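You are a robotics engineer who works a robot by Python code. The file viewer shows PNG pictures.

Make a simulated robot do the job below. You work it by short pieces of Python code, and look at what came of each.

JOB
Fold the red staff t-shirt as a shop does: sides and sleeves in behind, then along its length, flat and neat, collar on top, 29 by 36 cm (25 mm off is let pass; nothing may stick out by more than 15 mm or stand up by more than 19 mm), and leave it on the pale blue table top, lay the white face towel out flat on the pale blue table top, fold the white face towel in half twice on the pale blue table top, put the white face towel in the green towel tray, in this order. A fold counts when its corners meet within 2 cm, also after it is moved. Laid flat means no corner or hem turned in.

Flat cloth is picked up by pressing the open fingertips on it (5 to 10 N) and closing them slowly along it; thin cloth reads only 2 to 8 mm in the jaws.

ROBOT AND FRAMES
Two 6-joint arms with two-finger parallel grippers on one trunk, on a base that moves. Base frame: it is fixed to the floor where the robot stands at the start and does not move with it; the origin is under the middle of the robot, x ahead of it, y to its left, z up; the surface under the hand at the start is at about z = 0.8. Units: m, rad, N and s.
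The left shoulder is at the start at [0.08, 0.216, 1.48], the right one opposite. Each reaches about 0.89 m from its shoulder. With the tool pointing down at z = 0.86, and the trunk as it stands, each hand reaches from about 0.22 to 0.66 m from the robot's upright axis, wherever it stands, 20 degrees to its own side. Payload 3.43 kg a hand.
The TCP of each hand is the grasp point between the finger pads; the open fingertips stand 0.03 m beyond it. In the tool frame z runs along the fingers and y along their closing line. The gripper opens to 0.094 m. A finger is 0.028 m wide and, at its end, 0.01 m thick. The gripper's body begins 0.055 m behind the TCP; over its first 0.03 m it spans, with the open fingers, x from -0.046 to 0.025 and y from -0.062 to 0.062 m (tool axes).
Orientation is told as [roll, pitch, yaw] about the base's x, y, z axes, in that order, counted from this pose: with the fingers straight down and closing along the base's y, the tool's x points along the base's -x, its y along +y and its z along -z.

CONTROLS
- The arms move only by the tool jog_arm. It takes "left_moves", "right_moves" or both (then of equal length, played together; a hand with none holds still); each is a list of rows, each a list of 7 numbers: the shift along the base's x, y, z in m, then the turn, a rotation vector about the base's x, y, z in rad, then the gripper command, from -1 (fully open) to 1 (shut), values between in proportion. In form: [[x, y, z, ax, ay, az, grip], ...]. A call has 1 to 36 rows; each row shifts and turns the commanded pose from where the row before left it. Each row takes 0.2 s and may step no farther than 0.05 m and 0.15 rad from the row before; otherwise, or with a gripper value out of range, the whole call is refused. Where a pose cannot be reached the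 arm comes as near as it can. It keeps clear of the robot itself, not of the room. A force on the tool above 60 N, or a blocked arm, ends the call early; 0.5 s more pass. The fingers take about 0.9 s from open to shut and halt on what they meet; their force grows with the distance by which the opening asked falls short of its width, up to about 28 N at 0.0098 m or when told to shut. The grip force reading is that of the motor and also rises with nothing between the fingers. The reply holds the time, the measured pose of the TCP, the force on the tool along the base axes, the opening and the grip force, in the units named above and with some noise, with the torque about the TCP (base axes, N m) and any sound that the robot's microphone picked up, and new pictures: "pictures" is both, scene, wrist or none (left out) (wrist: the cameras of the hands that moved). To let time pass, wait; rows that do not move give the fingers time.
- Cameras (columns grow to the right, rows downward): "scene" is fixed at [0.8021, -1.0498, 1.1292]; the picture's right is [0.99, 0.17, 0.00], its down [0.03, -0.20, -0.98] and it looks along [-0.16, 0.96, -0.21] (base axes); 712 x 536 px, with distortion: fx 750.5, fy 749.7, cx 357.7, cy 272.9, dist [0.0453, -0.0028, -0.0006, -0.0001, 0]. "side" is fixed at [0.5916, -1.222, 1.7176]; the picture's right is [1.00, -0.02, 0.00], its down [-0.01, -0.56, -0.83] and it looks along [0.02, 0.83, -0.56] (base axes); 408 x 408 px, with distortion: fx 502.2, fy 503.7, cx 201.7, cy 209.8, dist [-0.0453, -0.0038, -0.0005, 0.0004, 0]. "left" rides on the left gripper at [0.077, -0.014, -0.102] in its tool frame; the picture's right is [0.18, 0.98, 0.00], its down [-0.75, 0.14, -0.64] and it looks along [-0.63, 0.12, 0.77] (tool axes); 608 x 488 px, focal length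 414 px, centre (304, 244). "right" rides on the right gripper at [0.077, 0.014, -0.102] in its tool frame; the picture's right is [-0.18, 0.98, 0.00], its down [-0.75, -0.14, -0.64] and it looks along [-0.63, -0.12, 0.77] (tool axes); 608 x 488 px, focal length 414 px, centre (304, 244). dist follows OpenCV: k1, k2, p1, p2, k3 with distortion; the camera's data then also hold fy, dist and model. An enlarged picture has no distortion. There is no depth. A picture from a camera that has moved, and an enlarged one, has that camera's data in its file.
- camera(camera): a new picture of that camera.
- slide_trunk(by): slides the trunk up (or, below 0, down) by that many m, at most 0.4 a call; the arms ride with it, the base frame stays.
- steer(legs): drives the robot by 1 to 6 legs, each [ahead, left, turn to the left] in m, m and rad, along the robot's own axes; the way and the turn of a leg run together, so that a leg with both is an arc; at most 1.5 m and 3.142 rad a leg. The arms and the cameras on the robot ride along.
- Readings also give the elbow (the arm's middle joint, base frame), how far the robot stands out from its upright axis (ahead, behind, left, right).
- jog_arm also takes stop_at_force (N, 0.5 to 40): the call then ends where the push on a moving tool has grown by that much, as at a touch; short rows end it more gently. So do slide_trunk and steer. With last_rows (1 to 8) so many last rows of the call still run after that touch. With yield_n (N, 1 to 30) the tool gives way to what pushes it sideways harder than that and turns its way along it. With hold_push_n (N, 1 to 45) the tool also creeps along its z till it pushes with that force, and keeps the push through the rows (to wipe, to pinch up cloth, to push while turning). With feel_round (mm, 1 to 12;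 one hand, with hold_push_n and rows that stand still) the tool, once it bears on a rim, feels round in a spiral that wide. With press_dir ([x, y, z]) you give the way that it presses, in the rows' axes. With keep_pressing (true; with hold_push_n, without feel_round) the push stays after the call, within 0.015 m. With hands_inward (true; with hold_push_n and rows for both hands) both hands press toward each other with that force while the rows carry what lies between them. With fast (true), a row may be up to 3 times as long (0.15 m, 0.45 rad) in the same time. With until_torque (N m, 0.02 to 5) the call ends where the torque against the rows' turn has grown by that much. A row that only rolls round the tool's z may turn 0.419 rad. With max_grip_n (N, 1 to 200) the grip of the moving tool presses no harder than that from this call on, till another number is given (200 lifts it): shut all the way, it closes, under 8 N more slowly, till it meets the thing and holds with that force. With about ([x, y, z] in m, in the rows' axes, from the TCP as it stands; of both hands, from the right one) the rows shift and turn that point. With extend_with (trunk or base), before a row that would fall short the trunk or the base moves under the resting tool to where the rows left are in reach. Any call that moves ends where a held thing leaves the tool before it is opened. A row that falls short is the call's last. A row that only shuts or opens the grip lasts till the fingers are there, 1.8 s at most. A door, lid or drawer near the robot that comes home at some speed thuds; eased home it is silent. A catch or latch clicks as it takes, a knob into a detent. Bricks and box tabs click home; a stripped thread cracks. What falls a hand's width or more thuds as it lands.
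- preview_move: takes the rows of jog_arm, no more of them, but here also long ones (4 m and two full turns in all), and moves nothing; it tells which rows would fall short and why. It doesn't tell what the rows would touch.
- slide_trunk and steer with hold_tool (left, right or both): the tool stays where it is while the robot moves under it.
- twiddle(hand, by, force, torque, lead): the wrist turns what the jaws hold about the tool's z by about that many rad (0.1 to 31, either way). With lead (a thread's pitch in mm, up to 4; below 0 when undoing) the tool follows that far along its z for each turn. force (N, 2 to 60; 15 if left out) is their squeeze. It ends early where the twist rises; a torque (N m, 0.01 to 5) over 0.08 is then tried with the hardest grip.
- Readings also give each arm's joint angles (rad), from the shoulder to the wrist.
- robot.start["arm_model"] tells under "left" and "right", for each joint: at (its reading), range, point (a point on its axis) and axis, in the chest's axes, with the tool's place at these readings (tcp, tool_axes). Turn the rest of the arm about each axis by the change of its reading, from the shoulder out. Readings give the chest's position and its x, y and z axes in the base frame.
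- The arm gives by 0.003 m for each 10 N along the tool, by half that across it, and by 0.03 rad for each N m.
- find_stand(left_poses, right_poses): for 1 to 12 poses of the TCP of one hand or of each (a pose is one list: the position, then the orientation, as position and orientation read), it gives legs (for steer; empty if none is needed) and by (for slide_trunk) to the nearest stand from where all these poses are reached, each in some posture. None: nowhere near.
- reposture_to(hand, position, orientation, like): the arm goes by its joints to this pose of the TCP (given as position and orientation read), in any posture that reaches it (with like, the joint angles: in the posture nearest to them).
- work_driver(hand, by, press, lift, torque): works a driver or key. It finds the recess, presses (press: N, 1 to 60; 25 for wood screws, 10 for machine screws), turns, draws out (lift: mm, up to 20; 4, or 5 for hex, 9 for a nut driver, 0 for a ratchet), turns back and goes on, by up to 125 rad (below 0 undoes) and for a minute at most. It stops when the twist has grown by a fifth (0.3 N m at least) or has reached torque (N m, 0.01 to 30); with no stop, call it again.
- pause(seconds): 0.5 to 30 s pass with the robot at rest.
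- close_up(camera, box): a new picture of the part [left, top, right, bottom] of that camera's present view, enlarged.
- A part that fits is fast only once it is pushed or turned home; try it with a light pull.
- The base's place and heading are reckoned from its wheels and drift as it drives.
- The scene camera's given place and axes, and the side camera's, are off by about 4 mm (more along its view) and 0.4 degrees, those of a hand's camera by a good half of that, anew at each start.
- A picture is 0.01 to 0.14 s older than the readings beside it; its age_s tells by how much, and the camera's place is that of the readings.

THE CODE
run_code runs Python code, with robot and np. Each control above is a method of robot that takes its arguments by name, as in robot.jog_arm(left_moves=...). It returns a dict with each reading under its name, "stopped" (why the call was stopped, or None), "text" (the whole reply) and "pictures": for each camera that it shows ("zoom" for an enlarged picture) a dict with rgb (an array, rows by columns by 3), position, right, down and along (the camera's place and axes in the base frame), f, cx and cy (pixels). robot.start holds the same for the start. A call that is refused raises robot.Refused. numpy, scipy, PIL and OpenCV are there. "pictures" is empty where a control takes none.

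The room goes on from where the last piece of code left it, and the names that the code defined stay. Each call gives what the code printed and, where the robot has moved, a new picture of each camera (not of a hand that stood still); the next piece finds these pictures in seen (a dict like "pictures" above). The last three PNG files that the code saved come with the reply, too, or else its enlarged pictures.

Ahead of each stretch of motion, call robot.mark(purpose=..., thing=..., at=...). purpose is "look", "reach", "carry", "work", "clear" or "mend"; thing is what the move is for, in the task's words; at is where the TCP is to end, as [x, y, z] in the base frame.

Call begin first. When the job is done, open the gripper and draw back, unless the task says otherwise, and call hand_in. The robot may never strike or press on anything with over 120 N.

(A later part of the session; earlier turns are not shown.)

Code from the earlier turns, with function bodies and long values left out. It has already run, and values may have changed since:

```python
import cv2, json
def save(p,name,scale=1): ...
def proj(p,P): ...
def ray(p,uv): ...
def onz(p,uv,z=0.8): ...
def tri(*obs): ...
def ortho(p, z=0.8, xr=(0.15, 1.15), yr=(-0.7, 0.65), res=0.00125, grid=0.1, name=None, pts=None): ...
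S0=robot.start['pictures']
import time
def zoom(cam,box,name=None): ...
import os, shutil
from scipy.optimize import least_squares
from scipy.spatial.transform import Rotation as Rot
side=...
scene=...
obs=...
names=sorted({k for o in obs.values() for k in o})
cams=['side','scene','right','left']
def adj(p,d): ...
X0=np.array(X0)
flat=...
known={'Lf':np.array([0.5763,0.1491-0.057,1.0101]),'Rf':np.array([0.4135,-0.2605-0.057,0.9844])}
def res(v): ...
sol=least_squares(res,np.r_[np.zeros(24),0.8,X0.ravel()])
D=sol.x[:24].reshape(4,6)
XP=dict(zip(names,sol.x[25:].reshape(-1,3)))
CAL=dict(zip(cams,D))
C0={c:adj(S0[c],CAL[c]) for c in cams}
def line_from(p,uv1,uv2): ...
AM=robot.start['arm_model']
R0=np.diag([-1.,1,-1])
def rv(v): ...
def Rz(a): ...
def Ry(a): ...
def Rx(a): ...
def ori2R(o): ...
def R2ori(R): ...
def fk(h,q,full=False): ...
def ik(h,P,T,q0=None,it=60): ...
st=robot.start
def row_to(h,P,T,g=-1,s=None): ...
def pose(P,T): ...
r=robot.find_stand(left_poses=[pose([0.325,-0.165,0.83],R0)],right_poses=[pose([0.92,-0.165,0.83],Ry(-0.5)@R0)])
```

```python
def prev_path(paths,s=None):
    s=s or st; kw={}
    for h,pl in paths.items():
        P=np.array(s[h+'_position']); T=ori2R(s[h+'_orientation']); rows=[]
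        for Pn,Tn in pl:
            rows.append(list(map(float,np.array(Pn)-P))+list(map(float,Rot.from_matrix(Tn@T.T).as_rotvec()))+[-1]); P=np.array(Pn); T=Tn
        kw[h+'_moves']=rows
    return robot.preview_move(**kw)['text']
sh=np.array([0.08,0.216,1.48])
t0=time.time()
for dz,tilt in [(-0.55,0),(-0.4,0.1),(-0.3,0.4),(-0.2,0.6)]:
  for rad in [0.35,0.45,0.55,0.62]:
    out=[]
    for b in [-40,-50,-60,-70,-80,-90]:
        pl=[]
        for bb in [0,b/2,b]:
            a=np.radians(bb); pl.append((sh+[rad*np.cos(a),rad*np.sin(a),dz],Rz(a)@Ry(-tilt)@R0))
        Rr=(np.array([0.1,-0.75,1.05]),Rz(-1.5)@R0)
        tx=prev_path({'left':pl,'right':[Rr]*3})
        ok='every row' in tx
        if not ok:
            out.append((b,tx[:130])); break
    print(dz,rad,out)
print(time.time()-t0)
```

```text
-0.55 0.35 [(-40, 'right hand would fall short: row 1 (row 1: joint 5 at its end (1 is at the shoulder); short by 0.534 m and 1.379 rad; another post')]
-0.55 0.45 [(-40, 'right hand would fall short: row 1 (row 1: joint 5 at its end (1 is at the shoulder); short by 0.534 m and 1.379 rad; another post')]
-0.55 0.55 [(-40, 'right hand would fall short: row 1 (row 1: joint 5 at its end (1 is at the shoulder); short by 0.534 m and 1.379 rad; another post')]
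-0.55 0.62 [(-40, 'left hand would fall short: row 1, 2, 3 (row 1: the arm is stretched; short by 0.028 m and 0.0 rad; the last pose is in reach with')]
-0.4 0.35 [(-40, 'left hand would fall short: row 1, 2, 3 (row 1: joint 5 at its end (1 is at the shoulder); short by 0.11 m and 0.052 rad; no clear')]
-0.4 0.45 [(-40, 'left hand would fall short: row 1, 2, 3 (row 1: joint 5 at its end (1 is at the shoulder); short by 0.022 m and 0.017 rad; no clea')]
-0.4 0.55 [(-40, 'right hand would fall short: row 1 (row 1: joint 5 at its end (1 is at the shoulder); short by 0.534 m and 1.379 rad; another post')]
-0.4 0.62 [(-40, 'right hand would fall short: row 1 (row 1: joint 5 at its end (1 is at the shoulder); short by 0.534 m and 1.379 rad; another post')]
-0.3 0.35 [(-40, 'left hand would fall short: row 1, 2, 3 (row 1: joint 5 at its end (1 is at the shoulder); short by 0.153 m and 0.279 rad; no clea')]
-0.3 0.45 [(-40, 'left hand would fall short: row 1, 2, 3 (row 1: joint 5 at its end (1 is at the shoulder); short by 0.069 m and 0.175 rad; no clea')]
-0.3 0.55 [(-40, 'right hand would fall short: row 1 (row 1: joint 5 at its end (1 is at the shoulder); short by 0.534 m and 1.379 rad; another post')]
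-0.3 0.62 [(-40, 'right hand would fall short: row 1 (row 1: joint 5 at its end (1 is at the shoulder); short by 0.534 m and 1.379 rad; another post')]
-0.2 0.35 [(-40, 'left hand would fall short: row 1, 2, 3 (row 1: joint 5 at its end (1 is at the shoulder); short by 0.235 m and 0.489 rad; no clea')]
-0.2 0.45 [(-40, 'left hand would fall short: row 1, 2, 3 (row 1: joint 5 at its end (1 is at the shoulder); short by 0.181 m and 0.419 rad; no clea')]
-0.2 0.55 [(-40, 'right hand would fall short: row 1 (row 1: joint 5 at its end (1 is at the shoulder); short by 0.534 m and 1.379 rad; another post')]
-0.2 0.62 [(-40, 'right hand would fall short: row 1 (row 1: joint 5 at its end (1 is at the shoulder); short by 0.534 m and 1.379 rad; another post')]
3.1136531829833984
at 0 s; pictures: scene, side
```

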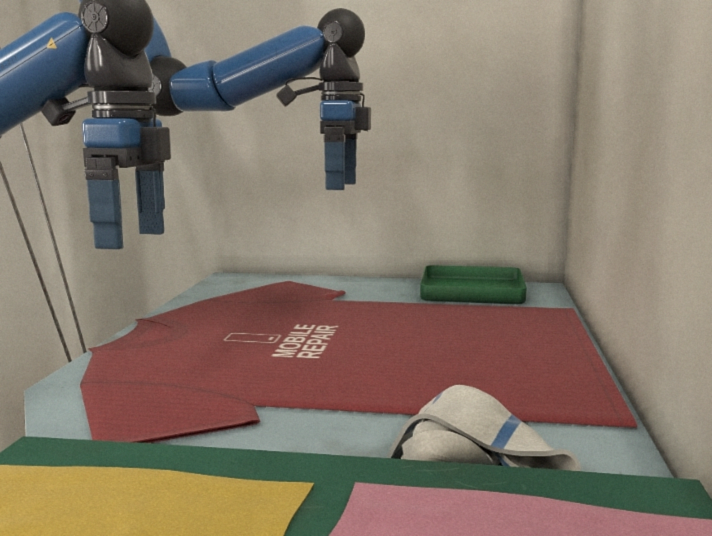

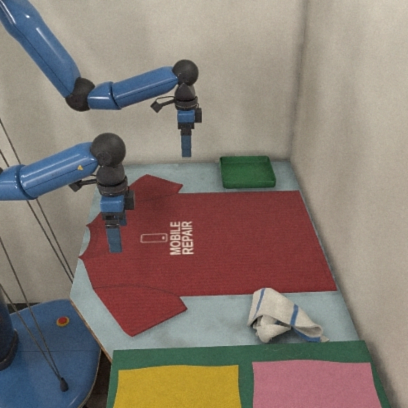

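```python
def jpath(h,qa,qb,n=8):
    out=[]
    for t in np.linspace(0,1,n+1)[1:]:
        P,T=fk(h,(1-t)*np.array(qa)+t*np.array(qb)); out.append((P+[0,0,1.48],T))
    return out
qR_away=np.array([1.3,0.6,0,1.2,0,-1.7,0])
def mintilt(h,rad,dz):
    for tl in np.arange(0,1.6,0.02):
        s=np.array([0.08,0.216 if h=='left' else -0.216,0])
        q,e=ik(h,s+[rad,0,dz],Ry(-tl)@R0,it=25)
        if e<1e-3 and q[5]>-1.99: return tl,q
    return None,None
for dz in [-0.6,-0.5,-0.4,-0.3,-0.2]:
  for rad in [0.3,0.4,0.5,0.6,0.65]:
    tl,q=mintilt('left',rad,dz)
    if tl is None: print(dz,rad,'none'); continue
    out=None
    for b in range(-30,-106,-5):
        qq=q.copy(); qq[0]=np.radians(b)
        pl=jpath('left',AM['left']['at'],q,5)+jpath('left',q,qq,7)
        pr=jpath('right',AM['right']['at'],qR_away,4); pr+= [pr[-1]]*8
        tx=prev_path({'left':pl,'right':pr})
        if 'every row' not in tx: out=(b,tx[:100]); break
    print(dz,rad,round(np.degrees(tl)),q[[1,3,5]].round(2),out)
```

```text
-0.6 0.3 0 [-0.15  1.74 -1.59] (-65, "left hand would fall short: row 12 (row 12: the arm would meet the robot's body; short by 0.017 m an")
-0.6 0.4 0 [ 0.13  1.43 -1.56] (-60, "left hand would fall short: row 12 (row 12: the arm would meet the robot's body; short by 0.021 m an")
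-0.6 0.5 0 [ 0.45  0.96 -1.42] (-60, "left hand would fall short: row 12 (row 12: the arm would meet the robot's body; short by 0.026 m an")
-0.6 0.6 13 [ 0.84  0.22 -0.84] (-60, "left hand would fall short: row 12 (row 12: the arm would meet the robot's body; short by 0.043 m an")
-0.6 0.65 37 [ 0.78  0.22 -0.36] (-60, "left hand would fall short: row 12 (row 12: the arm would meet the robot's body; short by 0.035 m an")
-0.5 0.3 0 [-0.13  2.04 -1.9 ] (-65, "left hand would fall short: row 12 (row 12: the arm would meet the robot's body; short by 0.026 m an")
-0.5 0.4 0 [ 0.14  1.73 -1.87] (-60, "left hand would fall short: row 12 (row 12: the arm would meet the robot's body; short by 0.021 m an")
-0.5 0.5 0 [ 0.42  1.33 -1.75] (-60, "left hand would fall short: row 12 (row 12: the arm would meet the robot's body; short by 0.026 m an")
-0.5 0.6 0 [ 0.82  0.64 -1.45] (-60, "left hand would fall short: row 12 (row 12: the arm would meet the robot's body; short by 0.049 m an")
-0.5 0.65 10 [ 0.95  0.36 -1.13] (-55, "left hand would fall short: row 12 (row 12: the arm would meet the robot's body; short by 0.011 m an")
-0.4 0.3 14 [-0.17  2.39 -1.98] (-65, "left hand would fall short: row 12 (row 12: the arm would meet the robot's body; short by 0.015 m an")
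-0.4 0.4 13 [ 0.11  2.09 -1.98] (-60, "left hand would fall short: row 12 (row 12: the arm would meet the robot's body; short by 0.021 m an")
-0.4 0.5 5 [ 0.44  1.63 -1.98] (-60, "left hand would fall short: row 12 (row 12: the arm would meet the robot's body; short by 0.026 m an")
-0.4 0.6 0 [ 0.79  1.01 -1.8 ] (-60, "left hand would fall short: row 12 (row 12: the arm would meet the robot's body; short by 0.045 m an")
-0.4 0.65 0 [ 1.06  0.46 -1.52] (-55, "left hand would fall short: row 12 (row 12: the arm would meet the robot's body; short by 0.014 m an")
-0.3 0.3 76 [-0.73  2.56 -0.51] (-65, "left hand would fall short: row 12 (row 12: the arm would meet the robot's body; short by 0.018 m an")
-0.3 0.4 30 [ 0.12  2.39 -1.98] (-60, "left hand would fall short: row 12 (row 12: the arm would meet the robot's body; short by 0.022 m an")
-0.3 0.5 24 [ 0.39  2.   -1.97] (-60, "left hand would fall short: row 12 (row 12: the arm would meet the robot's body; short by 0.026 m an")
-0.3 0.6 7 [ 0.79  1.32 -1.99] (-60, "left hand would fall short: row 12 (row 12: the arm would meet the robot's body; short by 0.046 m an")
-0.3 0.65 0 [ 1.06  0.78 -1.84] (-55, "left hand would fall short: row 12 (row 12: the arm would meet the robot's body; short by 0.014 m an")
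-0.2 0.3 none
-0.2 0.4 85 [-0.3   2.57 -0.79] (-50, 'left hand would fall short: row 6, 7, 8, 9, 10, 11, 12 (row 6: joint 3 at its end (1 is at the shoul')
-0.2 0.5 40 [ 0.45  2.22 -1.97] (-60, "left hand would fall short: row 12 (row 12: the arm would meet the robot's body; short by 0.028 m an")
-0.2 0.6 26 [ 0.76  1.68 -1.99] (-60, "left hand would fall short: row 12 (row 12: the arm would meet the robot's body; short by 0.041 m an")
-0.2 0.65 13 [ 1.02  1.19 -1.99] (-55, "left hand would fall short: row 12 (row 12: the arm would meet the robot's body; short by 0.014 m an")
at 0 s; pictures: scene, side
```

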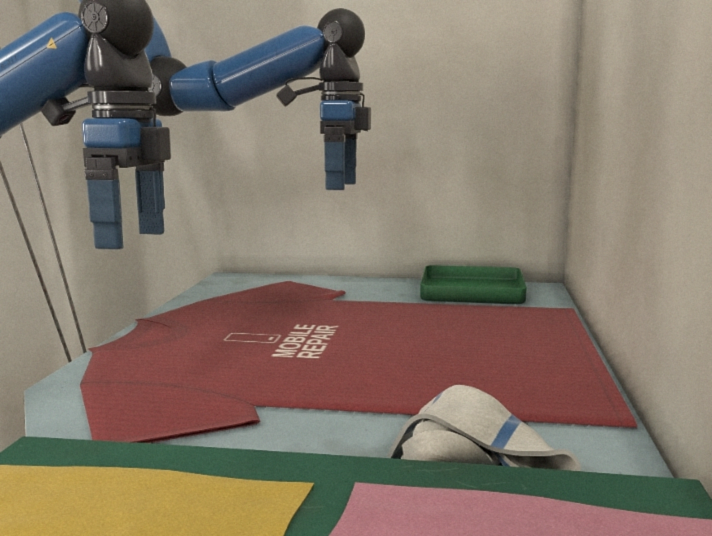

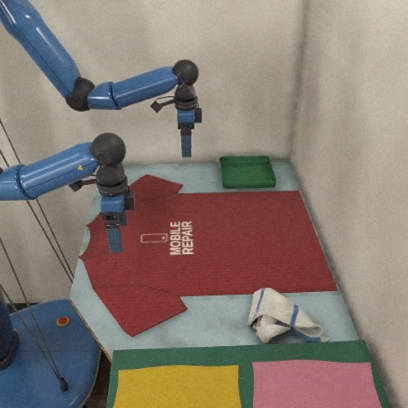

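```python
a=zoom('side',[60,300,168,408]); b=zoom('right',[0,0,200,200]); c=zoom('right',[0,150,200,350])
def bright(p,g=0.5): return (255*(np.asarray(p['rgb'])/255.)**g).astype(np.uint8)
save(bright(a,0.5),'a.png',2); save(bright(b,0.6),'b.png',1.5); save(bright(c,0.6),'c.png',1.5)
```

```text
at 0 s; pictures: a.png, b.png, c.png
```

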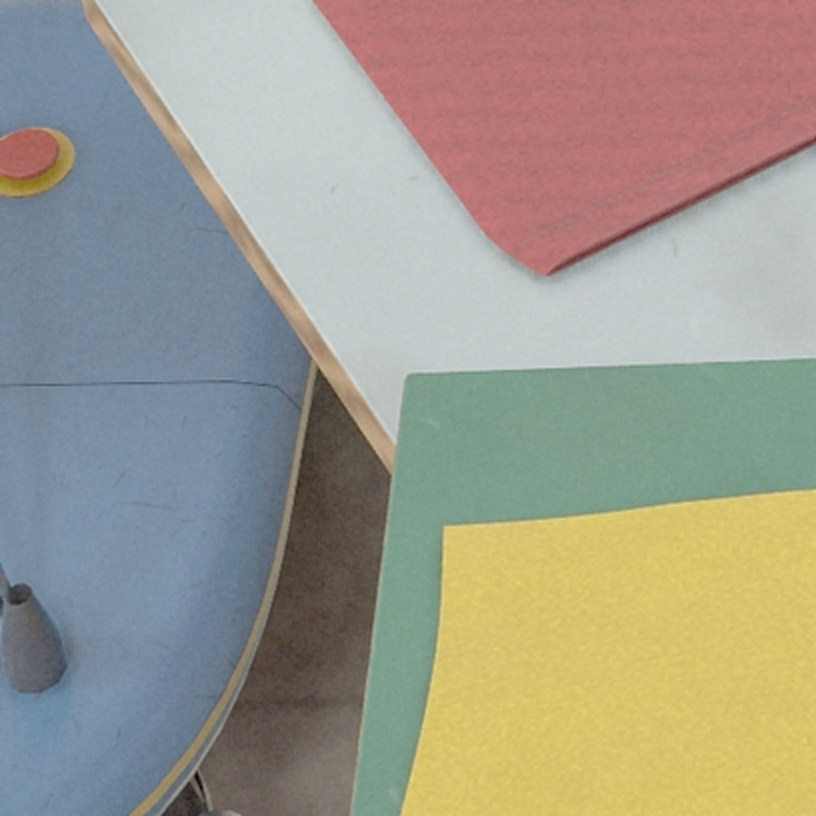

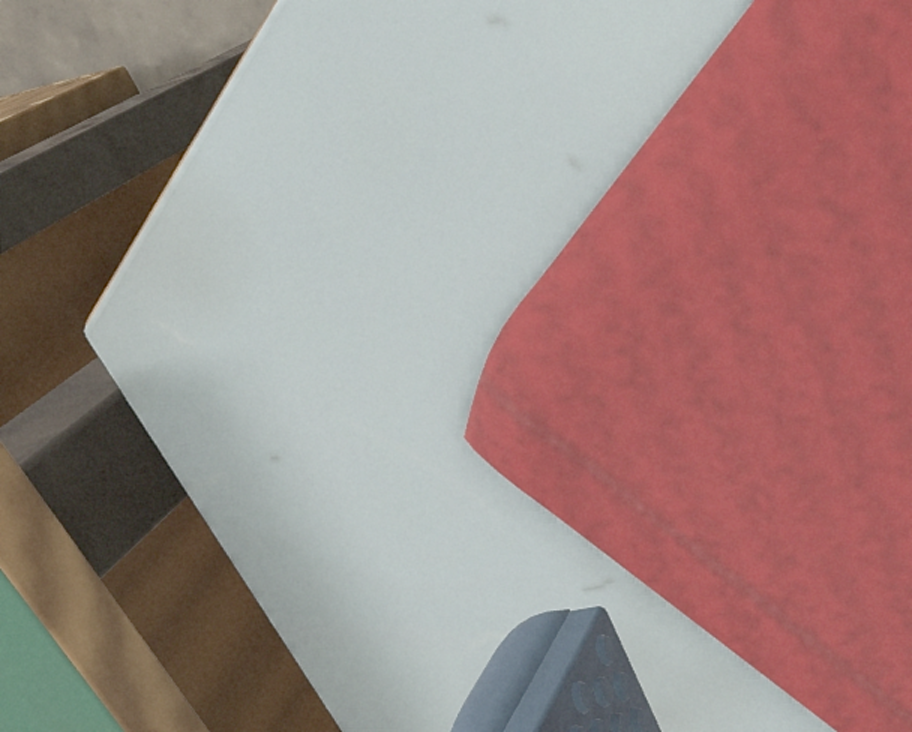

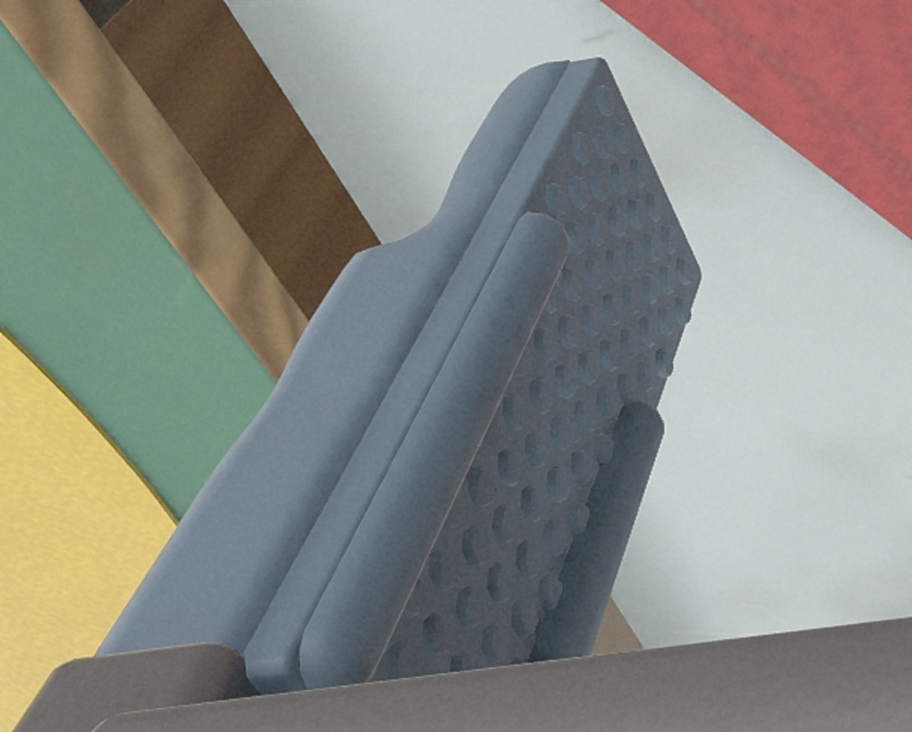

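```python
A=adj(a,CAL['side'])
for uv in [(316,365),(303,410),(290,520),(260,630),(215,725),(140,812)]:
    print(uv,onz(A,np.array(uv)/2,0.245).round(3))
for uv in [(210,897),(160,900),(100,915),(30,940)]:
    print(uv,onz(C0['side'],np.array(uv)/3,0.27).round(3))
print(onz(C0['side'],(240/3,1222/3),0.245).round(3))
# tray corners
for s_,c_ in [((669,535),(841,566)),((826,533),(1052,573)),((658,471),(853,532)),((807,468),(1038,535))]:
    print('tray',tri((C0['side'],np.array(s_)/3),(C0['scene'],np.array(c_)/2)))
for s_,c_ in [((800,865),(920,771)),((745,972),(780,915)),((968,990),(1150,915))]:
    print('towel',tri((C0['side'],np.array(s_)/3),(C0['scene'],np.array(c_)/2)))
# wall corner line
n1,d1=line_from(C0['side'],np.array((918,30))/3,np.array((872,470))/3); n2,d2=line_from(C0['scene'],np.array((1163,20))/2,np.array((1130,550))/2)
for z in [0.85,1.3]: print(np.linalg.solve(np.array([n1,n2,[0,0,1]]),[d1,d2,z]).round(3))
print(onz(C0['side'],(10/3,910/3),0.08),onz(C0['side'],(100/3,908/3),0.08))
```

```text
(316, 365) [0.246 0.027 0.245]
(303, 410) [ 0.243 -0.     0.245]
(290, 520) [ 0.247 -0.066  0.245]
(260, 630) [ 0.242 -0.128  0.245]
(215, 725) [ 0.23  -0.178  0.245]
(140, 812) [ 0.204 -0.221  0.245]
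(210, 897) [0.088 0.265 0.27 ]
(160, 900) [0.02  0.261 0.27 ]
(100, 915) [-0.055  0.233  0.27 ]
(30, 940) [-0.136  0.189  0.27 ]
[ 0.209 -0.22   0.245]
tray (array([0.69792442, 0.27034717, 0.82685241]), [0.39046306793754254, 0.7268959944256093])
tray (array([0.88168936, 0.27273799, 0.82630321]), [0.04786806057938821, 0.1260102197486828])
tray (array([0.69507164, 0.42901245, 0.82540156]), [0.11163513392432103, 0.23630697235145126])
tray (array([0.8774518 , 0.42145953, 0.83065279]), [0.45061172991041265, 0.8409388024045068])
towel (array([ 0.78046616, -0.29654129,  0.84513701]), [1.8532760570275668, 4.4853211849883765])
towel (array([ 0.72295226, -0.3763939 ,  0.80004624]), [0.6777423969681338, 1.7062453342883697])
towel (array([ 0.88606216, -0.43849987,  0.84287826]), [0.6050657830336199, 1.6642194937766712])
[0.966 0.448 0.85 ]
[0.966 0.455 1.3  ]
[-0.28091418  0.43705496  0.08      ] [-0.14312473  0.43945937  0.08      ]
at 0 s; pictures: none, as the robot has not moved
```

```python
ZT=0.798
L1,L2,LT=0.3643,0.3197,0.205
def arm_geo(S,W):
    # returns reach distance, elbow, forearm axis (vectorised)
    d=W-S; r=np.hypot(d[...,0],d[...,1]); D=np.hypot(r,d[...,2]); el=np.arctan2(d[...,2],r)
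    Dc=np.clip(D,0.05,L1+L2-1e-6)
    a1=np.arccos(np.clip((L1**2+Dc**2-L2**2)/(2*L1*Dc),-1,1)); a2=np.arccos(np.clip((L2**2+Dc**2-L1**2)/(2*L2*Dc),-1,1))
    u=np.stack([d[...,0]/r,d[...,1]/r],-1)
    E=S+np.concatenate([u*(L1*np.cos(el-a1))[...,None],(L1*np.sin(el-a1))[...,None]],-1)
    fa=el+a2+0.116
    F=np.concatenate([u*np.cos(fa)[...,None],np.sin(fa)[...,None]],-1)
    return D,E,F,np.arctan2(d[...,1],d[...,0])
TY,TX=np.meshgrid(np.radians(np.arange(-10,51,2.5)),np.radians(np.arange(-60,61,5)),indexing='ij')
ZZ=np.stack([np.sin(TY),np.cos(TY)*np.sin(TX),-np.cos(TY)*np.cos(TX)],-1)   # tool z: ty leans to +x, tx leans to +y
def shoulder(h,stand):
    bx,by,ps,zs=stand; s=1 if h=='left' else -1
    return np.array([bx+0.08*np.cos(ps)-s*0.216*np.sin(ps),by+0.08*np.sin(ps)+s*0.216*np.cos(ps),zs])
def best_tilt(h,stand,tip,txmax,wx=0.4):
    S=shoulder(h,stand); W=tip-(LT+0.03)*ZZ
    D,E,F,b=arm_geo(S,W); j1=(b-stand[2]+np.pi)%(2*np.pi)-np.pi
    if h=='right': j1=-j1
    ang=np.arccos((F*ZZ).sum(-1))
    ok=(D<0.676)&(D>0.27)&(j1>np.radians(-52))&(j1<np.radians(100))&(ang<1.96)&(np.abs(TX)<=txmax+1e-6)
    cost=np.where(ok,np.abs(TY)+wx*np.abs(TX),9)
    i=np.unravel_index(cost.argmin(),cost.shape)
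    return cost[i],np.degrees(TY[i]),np.degrees(TX[i])
OUT=np.array([[0.247,0],[0.242,.13],[0.23,.18],[0.205,.222],[0.15,.255],[0.05,.27],[-.1,.25],[-.33,.1]]); OUT=np.vstack([OUT,OUT*[1,-1]])
def room_ok(stand,xmax=0.33):
    bx,by,ps,zs=stand; R=Rz(ps)[:2,:2]
    o=OUT@R.T+[bx,by]
    if o[:,0].max()>xmax or o[:,1].max()>0.42: return False
    stay=np.array([[0.11,0.135],[0.11,-0.135]])@R.T+[bx,by]
    return stay[:,0].max()<0.235
def search(near,far,keys,psis,bys,xmax):
    res=[]
    for ps in np.radians(psis):
      for bx in np.arange(0.12,-0.05,-0.01):
        if room_ok((bx,-0.3,ps,1.3),xmax): break
      for by in bys:
        if not room_ok((bx,by,ps,1.3),xmax): continue
        for zs in np.arange(1.1,1.5,0.03):
            stand=(bx,by,ps,zs); cs=[]
            for (tn,tf,txm) in keys:
                cs.append(best_tilt(near,stand,np.array(tn),txm)); cs.append(best_tilt(far,stand,np.array(tf),txm))
            c=max(x[0] for x in cs)+0.2*sum(x[0] for x in cs)
            if c<9: res.append((c,np.round([bx,by,np.degrees(ps),zs],2),[(round(x[1]),round(x[2])) for x in cs]))
    res.sort(key=lambda x:x[0]); return res
keysR=[((0.326,-0.176,0.8),(0.931,-0.161,0.8),0),((0.33,-0.176+.13,0.93),(0.931,-0.161+.13,0.93),0.8),((0.36,-0.176+.25,1.05),(0.931,-0.161+.13,0.93),1.0)]
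for xmax in [0.28,0.33,0.38]:
    r=search('left','right',keysR,range(20,100,10),np.arange(-0.7,-0.1,0.025),xmax); print('xmax',xmax,len(r))
    for x in r[:4]: print(x)
    r=search('left','right',keysR[:2],range(20,100,10),np.arange(-0.7,-0.1,0.025),xmax); print(' no apex',len(r))
    for x in r[:3]: print(x)
```

```text
xmax 0.28 67
(np.float64(1.3613568165555772), array([ 0.  , -0.5 , 80.  ,  1.16]), [(35, 0), (32, 0), (18, 20), (25, 40), (0, 25), (25, 40)])
(np.float64(1.3631021458075714), array([ 0.  , -0.5 , 80.  ,  1.13]), [(35, 0), (30, 0), (20, 25), (22, 45), (0, 30), (22, 45)])
(np.float64(1.371828792067543), array([ 0. , -0.5, 80. ,  1.1]), [(35, 0), (28, 0), (25, 25), (22, 45), (0, 30), (22, 45)])
(np.float64(1.4014993893514465), array([ 0.  , -0.5 , 80.  ,  1.19]), [(35, 0), (35, 0), (12, 20), (25, 45), (0, 25), (25, 45)])
 no apex 67
(np.float64(1.1798425743481669), array([ 0.  , -0.5 , 80.  ,  1.13]), [(35, 0), (30, 0), (20, 25), (22, 45)])
(np.float64(1.1833332328521555), array([ 0.  , -0.5 , 80.  ,  1.16]), [(35, 0), (32, 0), (18, 20), (25, 40)])
(np.float64(1.1885692206081384), array([ 0. , -0.5, 80. ,  1.1]), [(35, 0), (28, 0), (25, 25), (22, 45)])
xmax 0.33 219
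(np.float64(0.9023352232810684), array([ 5.00e-02, -5.00e-01,  8.00e+01,  1.19e+00]), [(22, 0), (18, 0), (15, 25), (15, 30), (2, 5), (15, 30)])
(np.float64(0.9215338450530062), array([ 5.00e-02, -5.00e-01,  8.00e+01,  1.22e+00]), [(22, 0), (22, 0), (7, 25), (12, 40), (0, 5), (12, 40)])
(np.float64(0.9389871375729493), array([ 5.00e-02, -5.00e-01,  8.00e+01,  1.25e+00]), [(22, 0), (25, 0), (5, 20), (18, 30), (0, 5), (18, 30)])
(np.float64(0.9581857593448869), array([ 5.00e-02, -5.00e-01,  8.00e+01,  1.16e+00]), [(22, 0), (18, 0), (18, 30), (12, 35), (2, 5), (12, 35)])
 no apex 219
(np.float64(0.7923794804054256), array([ 5.00e-02, -5.00e-01,  8.00e+01,  1.19e+00]), [(22, 0), (18, 0), (15, 25), (15, 30)])
(np.float64(0.815068760681352), array([ 5.00e-02, -5.00e-01,  8.00e+01,  1.22e+00]), [(22, 0), (22, 0), (7, 25), (12, 40)])
(np.float64(0.8290313946973065), array([ 5.00e-02, -5.00e-01,  8.00e+01,  1.25e+00]), [(22, 0), (25, 0), (5, 20), (18, 30)])
xmax 0.38 313
(np.float64(0.7173303225696694), array([ 0.08, -0.5 , 80.  ,  1.25]), [(15, 0), (15, 0), (5, 25), (7, 35), (0, 25), (7, 35)])
(np.float64(0.7208209810736581), array([ 0.09, -0.55, 90.  ,  1.22]), [(20, 0), (15, 0), (5, 20), (7, 35), (0, 20), (7, 35)])
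(np.float64(0.7243116395776468), array([ 0.09, -0.55, 90.  ,  1.19]), [(20, 0), (12, 0), (10, 20), (5, 40), (0, 25), (5, 40)])
(np.float64(0.7278022980816354), array([ 0.08, -0.52, 80.  ,  1.22]), [(10, 0), (18, 0), (2, 30), (7, 40), (0, 5), (7, 40)])
 no apex 318
(np.float64(0.6073745796940266), array([ 0.08, -0.5 , 80.  ,  1.25]), [(15, 0), (15, 0), (5, 25), (7, 35)])
(np.float64(0.6161012259539984), array([ 0.09, -0.55, 90.  ,  1.19]), [(20, 0), (12, 0), (10, 20), (5, 40)])
(np.float64(0.6178465552059926), array([ 0.09, -0.55, 90.  ,  1.22]), [(20, 0), (15, 0), (5, 20), (7, 35)])
at 0 s; pictures: none, as the robot has not moved
```

```python
from scipy.interpolate import CubicSpline, PchipInterpolator
from scipy.spatial.transform import Slerp, RotationSpline
def TT(ty=0,tx=0,yaw=0):
    # tool down, turned by yaw, then fingers leaning to +x by ty and to +y by tx (degrees)
    return Rx(np.radians(tx))@Ry(-np.radians(ty))@Rz(np.radians(yaw))@R0
def tcp_for_tip(tip,T):
    # TCP such that the lowest corner of the fingertips is at height tip[2], and the tip's middle over tip[:2]
    P=np.array(tip,float)-0.03*T[:,2]; P[2]+=0.0135*abs(T[2,0]); return P
def to_chest(stand,P,T):
    bx,by,ps,zs=stand; R=Rz(ps); return R.T@(np.array(P)-[bx,by,zs]),R.T@T
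def seed(h,P):
    s=np.array([0.08,0.216 if h=='left' else -0.216]); b=np.arctan2(*(P[:2]-s)[::-1])
    return np.array([b if h=='left' else -b,0.6,0,1.1,0,-1.5,0])
def ikw(h,stand,P,T,q0=None):
    Pc,Tc=to_chest(stand,P,T); return ik(h,Pc,Tc,seed(h,Pc) if q0 is None else q0)
def gcmd(w): return float(np.clip(1-2*w/0.094,-1,1))
cur={'s':robot.start}
def upd(r):
    if 'left_position' in r: cur['s']=r
    return r
def PT(h): s=cur['s']; return np.array(s[h+'_position']),ori2R(s[h+'_orientation'])
def stand_now():
    s=cur['s']; c=s['chest position']; ax=np.array(s['chest axes'])
    return (c[0],c[1],np.arctan2(ax[0][1],ax[0][0]),c[2])
def rows_from(h,poses,grips):
    P,T=PT(h); rows=[]
    for (Pn,Tn),g in zip(poses,grips):
        rows.append(list(map(float,np.array(Pn)-P))+list(map(float,Rot.from_matrix(Tn@T.T).as_rotvec()))+[float(g)]); P=np.array(Pn); T=Tn
    return rows
def ease(n,a=0.25):
    t=(np.arange(n)+0.5)/n; v=np.minimum(1,np.minimum(t,1-t)/a+0.15); return np.cumsum(v)/v.sum()
def jposes(h,qs,n):
    qs=np.array([cur['s'][h+'_joint angles']]+list(qs)); sp=CubicSpline(np.linspace(0,1,len(qs)),qs,bc_type='natural')
    bx,by,ps,zs=stand_now(); R=Rz(ps); out=[]
    for t in ease(n):
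        P,T=fk(h,sp(t)); out.append((R@P+[bx,by,zs],R@T))
    return out
def show(r):
    for k in ['stopped','time','left_position','left_orientation','left_wrist_force','left_gripper_width','left_gripper_force','left_joint angles','right_position','right_orientation','right_wrist_force','right_gripper_width','right_gripper_force','right_joint angles','robot x, y, heading','chest position']:
        if k in r: print(k,r[k])
S1=(0.05,-0.52,np.radians(80),1.20)
for nm,h,tip,T in [('pinch','left',(0.326,-0.176,.8),TT(20)),('pinch','right',(0.935,-0.161,.8),TT(22)),('pre','left',(0.326,-0.176,.88),TT(24,10)),('pre','right',(0.86,-0.19,.88),TT(24,10)),
   ('mid','left',(0.33,-0.03,.93),TT(12,20)),('mid','right',(0.93,-0.015,.93),TT(20,35)),('apex','left',(0.36,0.11,1.06),TT(10,30)),('apex','right',(0.93,-0.0,.93),TT(20,35))]:
    q,e=ikw(h,S1,tcp_for_tip(tip,T),T); print(nm,h,q.round(2),round(e,4))
```

```text
pinch left [-0.87  0.39  0.    1.78  0.18 -1.85 -0.45] 0.0
pinch right [ 0.89  1.07  0.    0.51 -0.19 -1.24  0.54] 0.0001
pre left [-0.93  0.43  0.    1.98  0.04 -1.96 -0.48] 0.0
pre right [ 0.92  0.71  0.    1.45 -0.05 -1.71  0.5 ] 0.0001
mid left [-0.79  0.73  0.    1.62 -0.17 -1.96 -0.74] 0.0
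mid right [ 0.86  1.16  0.    0.61  0.32 -1.15  0.61] 0.0001
apex left [-0.69  1.16  0.    1.11 -0.27 -1.77 -0.87] 0.0
apex right [ 0.85  1.22  0.    0.48  0.32 -1.08  0.6 ] 0.0
at 0 s; pictures: none, as the robot has not moved
```

```python
TL=TT(22); TR=TT(22)
qL,e1=ikw('left',S1,tcp_for_tip((0.335,-0.15,.86),TL),TL); qR,e2=ikw('right',S1,tcp_for_tip((0.86,-0.19,.87),TR),TR)
print(qL.round(2),e1,qR.round(2),e2)
n=18
pl=jposes('left',[qL],n); pr=jposes('right',[qR],n)
g=[gcmd(0.08)]*n
rl=rows_from('left',pl,g); rr=rows_from('right',pr,g)
for R_ in (rl,rr):
    A_=np.array(R_); print(np.linalg.norm(A_[:,:3],axis=1).max(),np.linalg.norm(A_[:,3:6],axis=1).max())
print(np.array([p[0] for p in pl]).round(2)[::3],np.array([p[0] for p in pr]).round(2)[::3],pl[-1][0],pr[-1][0])
print(robot.preview_move(left_moves=rl,right_moves=rr)['text'])
print(robot.find_stand(left_poses=[pose(tcp_for_tip((0.326,-0.176,.8),TL),TL)],right_poses=[pose(tcp_for_tip((0.935,-0.161,.8),TR),TR)])['text'])
```

```text
[-0.83  0.5   0.    1.79  0.22 -1.96 -0.45] 2.030016812438322e-06 [ 0.87  0.77  0.    1.32 -0.19 -1.75  0.46] 5.119639075783925e-05
0.02922522096260699 0.09853707329023116
0.03960748949186324 0.09868241201646555
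[[ 0.58  0.14  1.04]
 [ 0.57  0.09  1.06]
 [ 0.56  0.01  1.09]
 [ 0.52 -0.07  1.11]
 [ 0.48 -0.14  1.14]
 [ 0.43 -0.19  1.17]] [[ 0.42 -0.27  1.02]
 [ 0.46 -0.32  1.03]
 [ 0.5  -0.41  1.05]
 [ 0.51 -0.51  1.08]
 [ 0.51 -0.61  1.13]
 [ 0.48 -0.7   1.17]] [ 0.41221585 -0.20535142  1.1727731 ] [ 0.46395728 -0.72928488  1.18276693]
every row is in reach
legs: [[0.075, -0.375, 0.0], [0.0, 0.0, 1.047]]
by: -0.3
at 0 s; pictures: scene, side
```

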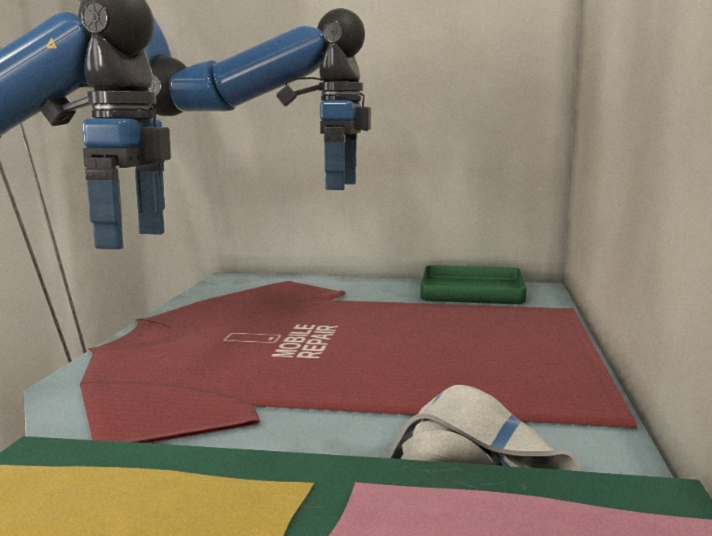

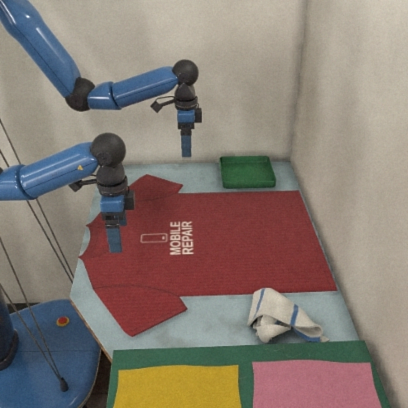

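```python
robot.mark(purpose='reach',thing='red staff t-shirt',at=[0.326,-0.176,0.83])
g=[gcmd(0.07)]*n
r=upd(robot.jog_arm(left_moves=rows_from('left',pl,g),right_moves=rows_from('right',pr,g)))
show(r)
```

```text
stopped None
time 4.2
left_position [0.4117, -0.2056, 1.1732]
left_orientation [0.0, -0.386, -1.398]
left_wrist_force [0.8, -0.7, 0.2]
left_gripper_width 0.0699
left_gripper_force 0.0
left_joint angles [-0.827, 0.503, 0.0, 1.794, 0.22, -1.958, -0.452]
right_position [0.4635, -0.729, 1.1826]
right_orientation [0.002, -0.386, -1.398]
right_wrist_force [2.8, 1.4, -2.6]
right_gripper_width 0.0699
right_gripper_force 0.1
right_joint angles [0.869, 0.771, 0.0, 1.325, -0.194, -1.754, 0.461]
robot x, y, heading [0.0065, -0.002, 0.002]
chest position [0.0005, -0.0001, 1.4799]
at 4 s; pictures: scene, right, left, side
```

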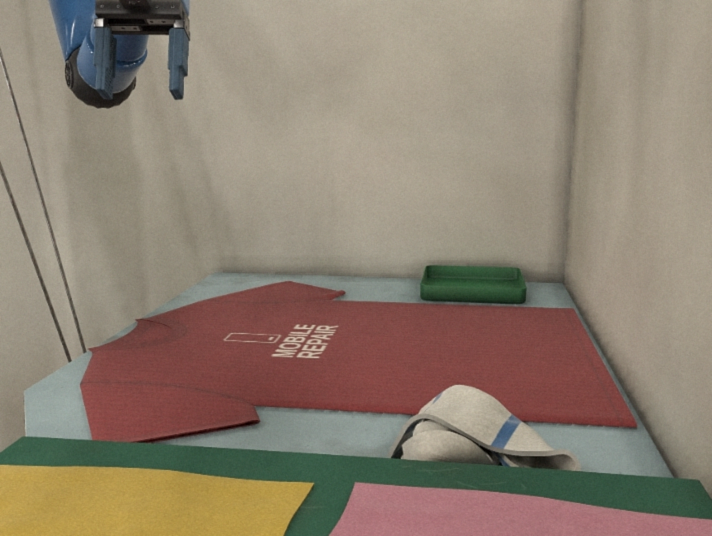

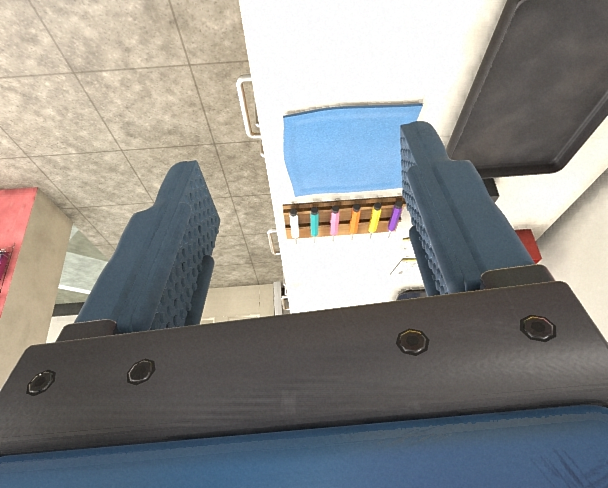

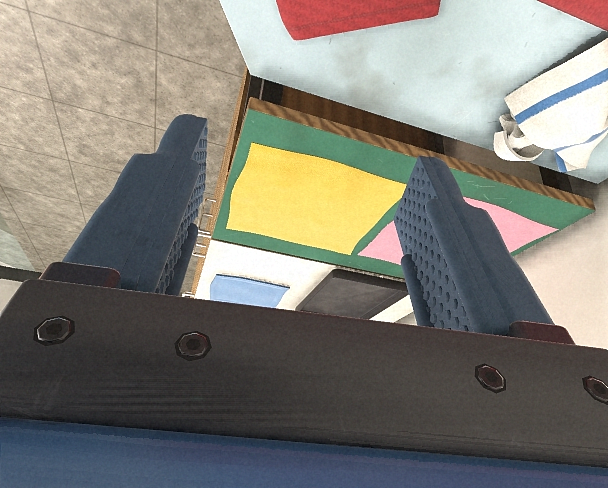

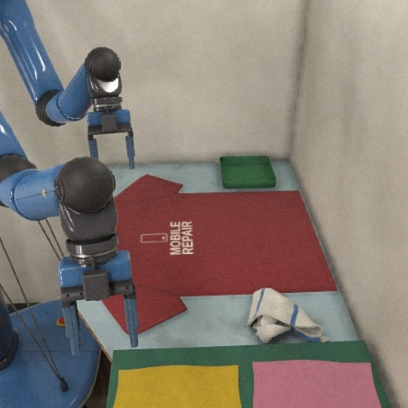

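```python
V1={k:dict(v) for k,v in seen.items()}
a=ortho(seen['left'],z=0.0,xr=(-0.7,0.7),yr=(-1.6,0.0),res=0.003,grid=0.2); b=ortho(seen['right'],z=0.0,xr=(-0.7,0.7),yr=(-2.4,-0.8),res=0.003,grid=0.2)
save(np.hstack([a,b]),'a.png')
for z in [0.6,0.7,0.78]: print(z,onz(seen['right'],(240,105),z).round(3),onz(seen['left'],(243,75),z).round(3),onz(seen['left'],(205,205),z).round(3))
tw=zoom('left',[458,20,608,200]); V1['towel']=tw
def leg_to(target,start=None):
    x,y,h=start if start is not None else cur['s']['robot x, y, heading']
    th=target[2]-h; d=Rz(-h)[:2,:2]@(np.array(target[:2])-[x,y])
    if abs(th)<1e-4: return [float(d[0]),float(d[1]),0.0]
    V=np.array([[np.sin(th),-(1-np.cos(th))],[1-np.cos(th),np.sin(th)]])/th
    a=np.linalg.solve(V,d); return [float(a[0]),float(a[1]),float(th)]
print(leg_to(S1))
```

```text
0.6 [ 0.376 -1.221  0.6  ] [ 0.411 -0.658  0.6  ] [ 0.406 -1.145  0.6  ]
0.7 [ 0.389 -1.128  0.7  ] [ 0.406 -0.571  0.7  ] [ 0.401 -0.981  0.7  ]
0.78 [ 0.399 -1.054  0.78 ] [ 0.402 -0.501  0.78 ] [ 0.398 -0.851  0.78 ]
[-0.3258230058444394, -0.4609087148852418, 1.3942634015954636]
at 4 s; pictures: a.png
```

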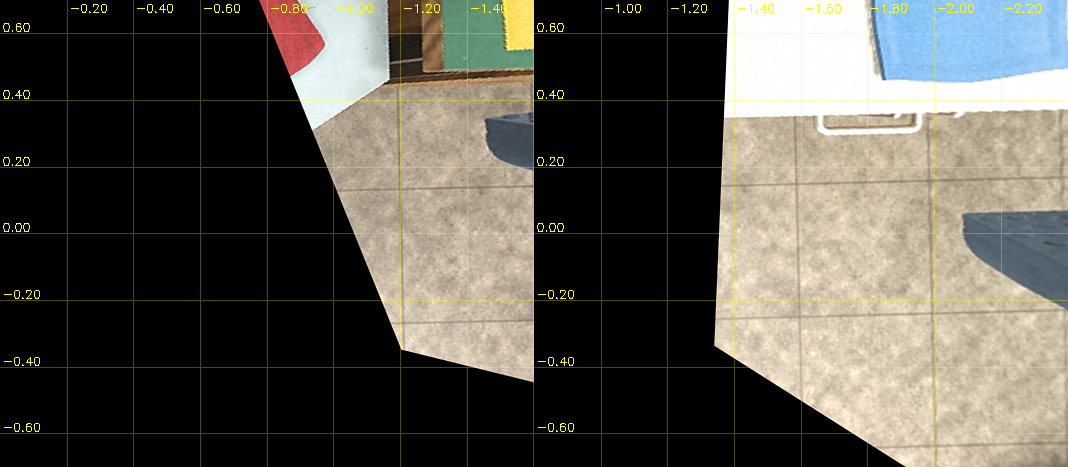

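```python
leg=leg_to(S1,stand_now()[:3]); print(leg)
r=upd(robot.steer(legs=[leg])); show(r); print(r['text'][:300]); print(stand_now())
```

```text
[-0.32177462359952547, -0.46711481960862833, 1.3962634015954636]
stopped None
time 8.9
left_position [0.3277, -0.1492, 1.1731]
left_orientation [0.002, -0.384, 0.004]
left_wrist_force [0.5, -0.2, 2.2]
left_gripper_width 0.0699
left_gripper_force 0.1
left_joint angles [-0.826, 0.503, 0.0, 1.792, 0.22, -1.958, -0.452]
right_position [0.8527, -0.1867, 1.1826]
right_orientation [0.002, -0.386, 0.002]
right_wrist_force [-1.3, 1.3, -2.1]
right_gripper_width 0.0699
right_gripper_force 0.0
right_joint angles [0.867, 0.771, 0.0, 1.321, -0.194, -1.752, 0.463]
robot x, y, heading [0.0556, -0.5159, 1.399]
chest position [0.0559, -0.5205, 1.4799]
time: 8.9
left_position: [0.3277, -0.1492, 1.1731]
left_orientation: [0.002, -0.384, 0.004]
left_wrist_force: [0.5, -0.2, 2.2]
left_ft_torque: [-0.05, 0.33, 0.12]
left_gripper_width: 0.0699
left_gripper_force: 0.1
left_joint angles: [-0.826, 0.503, 0.0, 1.792, 0.22, -1.958, -0.452]
left_elbow: [0.03
(0.0559, -0.5205, np.float64(1.4006829529568086), 1.4799)
at 9 s; pictures: scene, right, left, side
```

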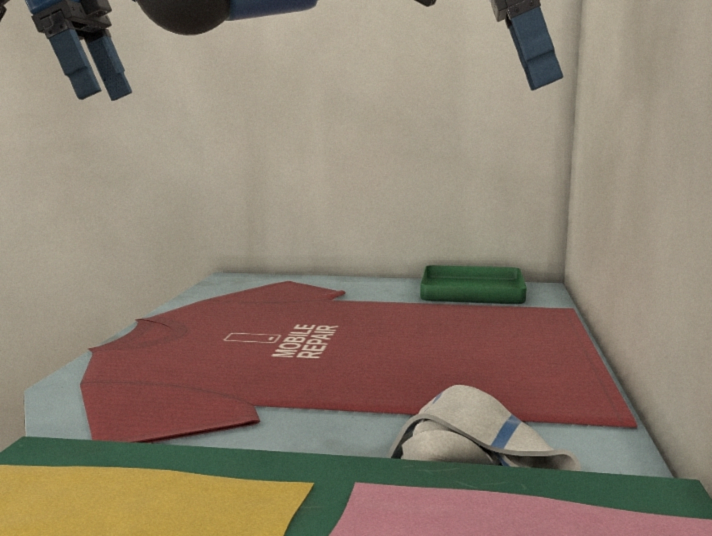

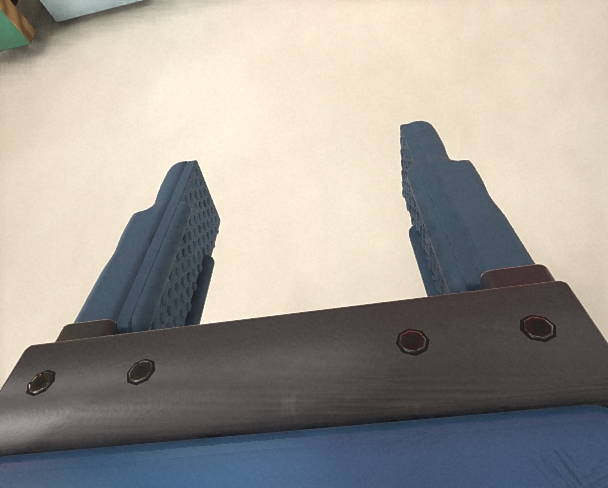

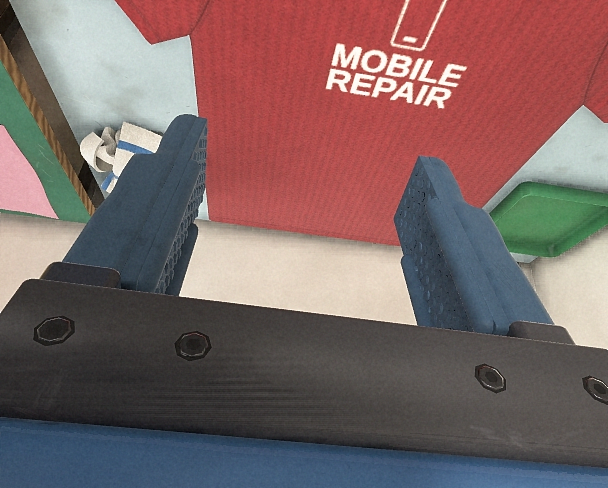

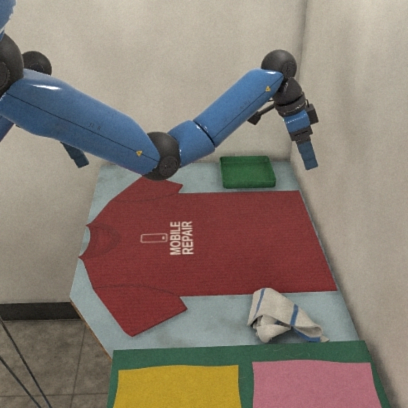

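```python
def cam(k,p=None):
    p=p or seen[k]
    return adj(p,CAL[k]) if k in ('side','scene') else p
for n_,uv in [('rsl',(152,44)),('rap',(191,35)),('hemR',(208,220)),('lap',(585,105))]:
    print(n_,(onz(seen['left'],uv,XP[n_][2])-XP[n_]).round(4))
def tips(h,w=None):
    P,T=PT(h); w=cur['s'][h+'_gripper_width'] if w is None else w
    return [P+T@np.array([sx*0.0135,sy*(w/2+d),0.03]) for sy in(-1,1) for d in (0,0.01) for sx in (-1,1)]
def over(p,pts,name=None,sc=1,col=(0,255,0)):
    im=np.ascontiguousarray(cv2.resize(np.asarray(p['rgb']).astype(np.uint8),None,fx=sc,fy=sc,interpolation=cv2.INTER_CUBIC))
    for q in pts:
        u=(proj(p,q)+0.5)*sc-0.5
        if abs(u).max()<5000: cv2.circle(im,(int(round(u[0])),int(round(u[1]))),2,col,-1)
    if name: save(im,name)
    return im
def zoomat(k,P,half=40):
    u=proj(cam(k,S0[k]),P); H,W=S0[k]['rgb'].shape[:2]; hw=half*W/H
    x0=int(np.clip(u[0]-hw,0,W-2*hw)); y0=int(np.clip(u[1]-half,0,H-2*half))
    return cam(k,zoom(k,[x0,y0,x0+2*hw,y0+2*half]))
ims=[]
for k in ['scene','side']:
    row=[over(zoomat(k,PT(h)[0],45 if k=='scene' else 34),tips(h)) for h in ['left','right']]
    save(np.hstack(row),k+'_t.png')
```

```text
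rsl [0.0014 0.0033 0.    ]
rap [-0.0006  0.0041  0.    ]
hemR [0.013 0.001 0.   ]
lap [-0.001  0.008  0.   ]
at 9 s; pictures: scene_t.png, side_t.png
```

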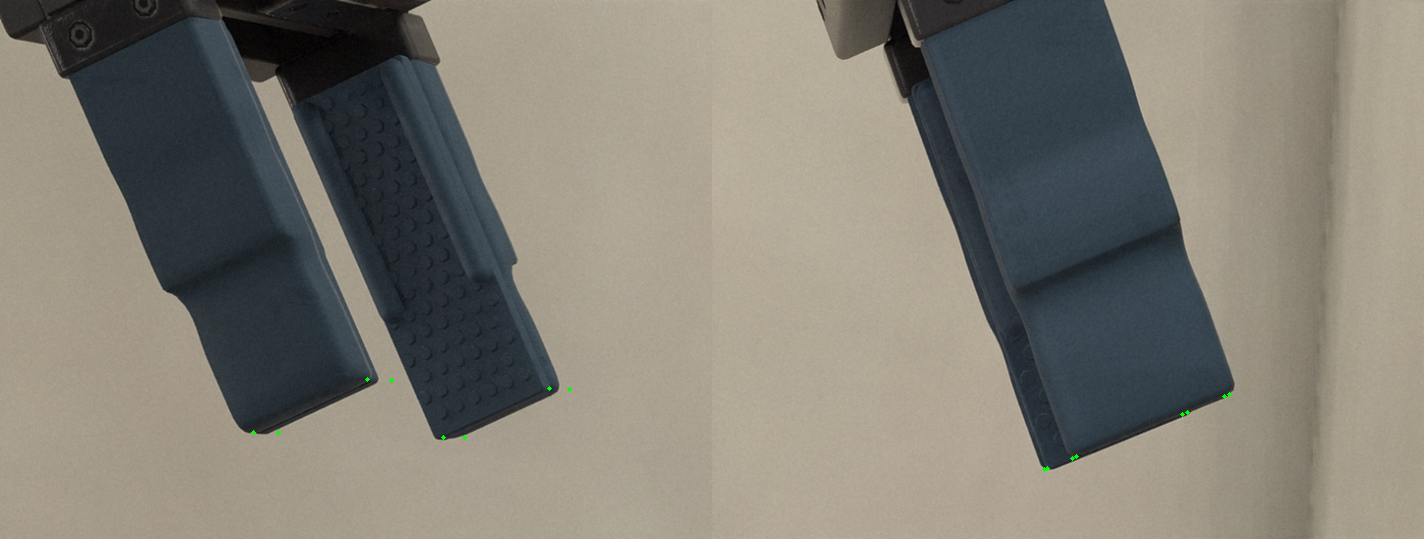

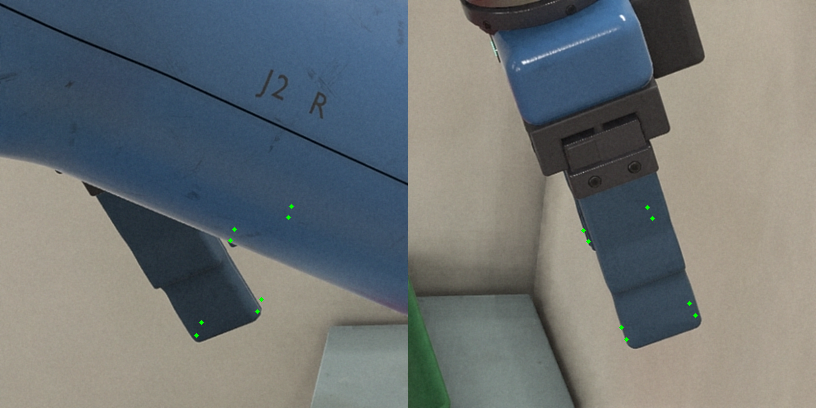

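```python
print(cur['s']['left_elbow'],cur['s']['right_elbow'])
r=upd(robot.slide_trunk(by=-0.28)); show(r)
```

```text
[0.03, -0.291, 1.18] [0.522, -0.335, 1.246]
stopped None
time 12.9
left_position [0.3269, -0.1482, 0.8939]
left_orientation [0.0, -0.386, 0.003]
left_wrist_force [-0.3, 2.2, 2.5]
left_gripper_width 0.0699
left_gripper_force 0.2
left_joint angles [-0.826, 0.504, 0.0, 1.792, 0.222, -1.958, -0.452]
right_position [0.8517, -0.186, 0.9037]
right_orientation [0.002, -0.387, 0.002]
right_wrist_force [0.0, 1.3, -1.1]
right_gripper_width 0.0699
right_gripper_force 0.0
right_joint angles [0.867, 0.771, 0.0, 1.323, -0.194, -1.752, 0.463]
robot x, y, heading [0.0554, -0.5157, 1.397]
chest position [0.0547, -0.5194, 1.2006]
at 13 s; pictures: scene, right, left, side
```

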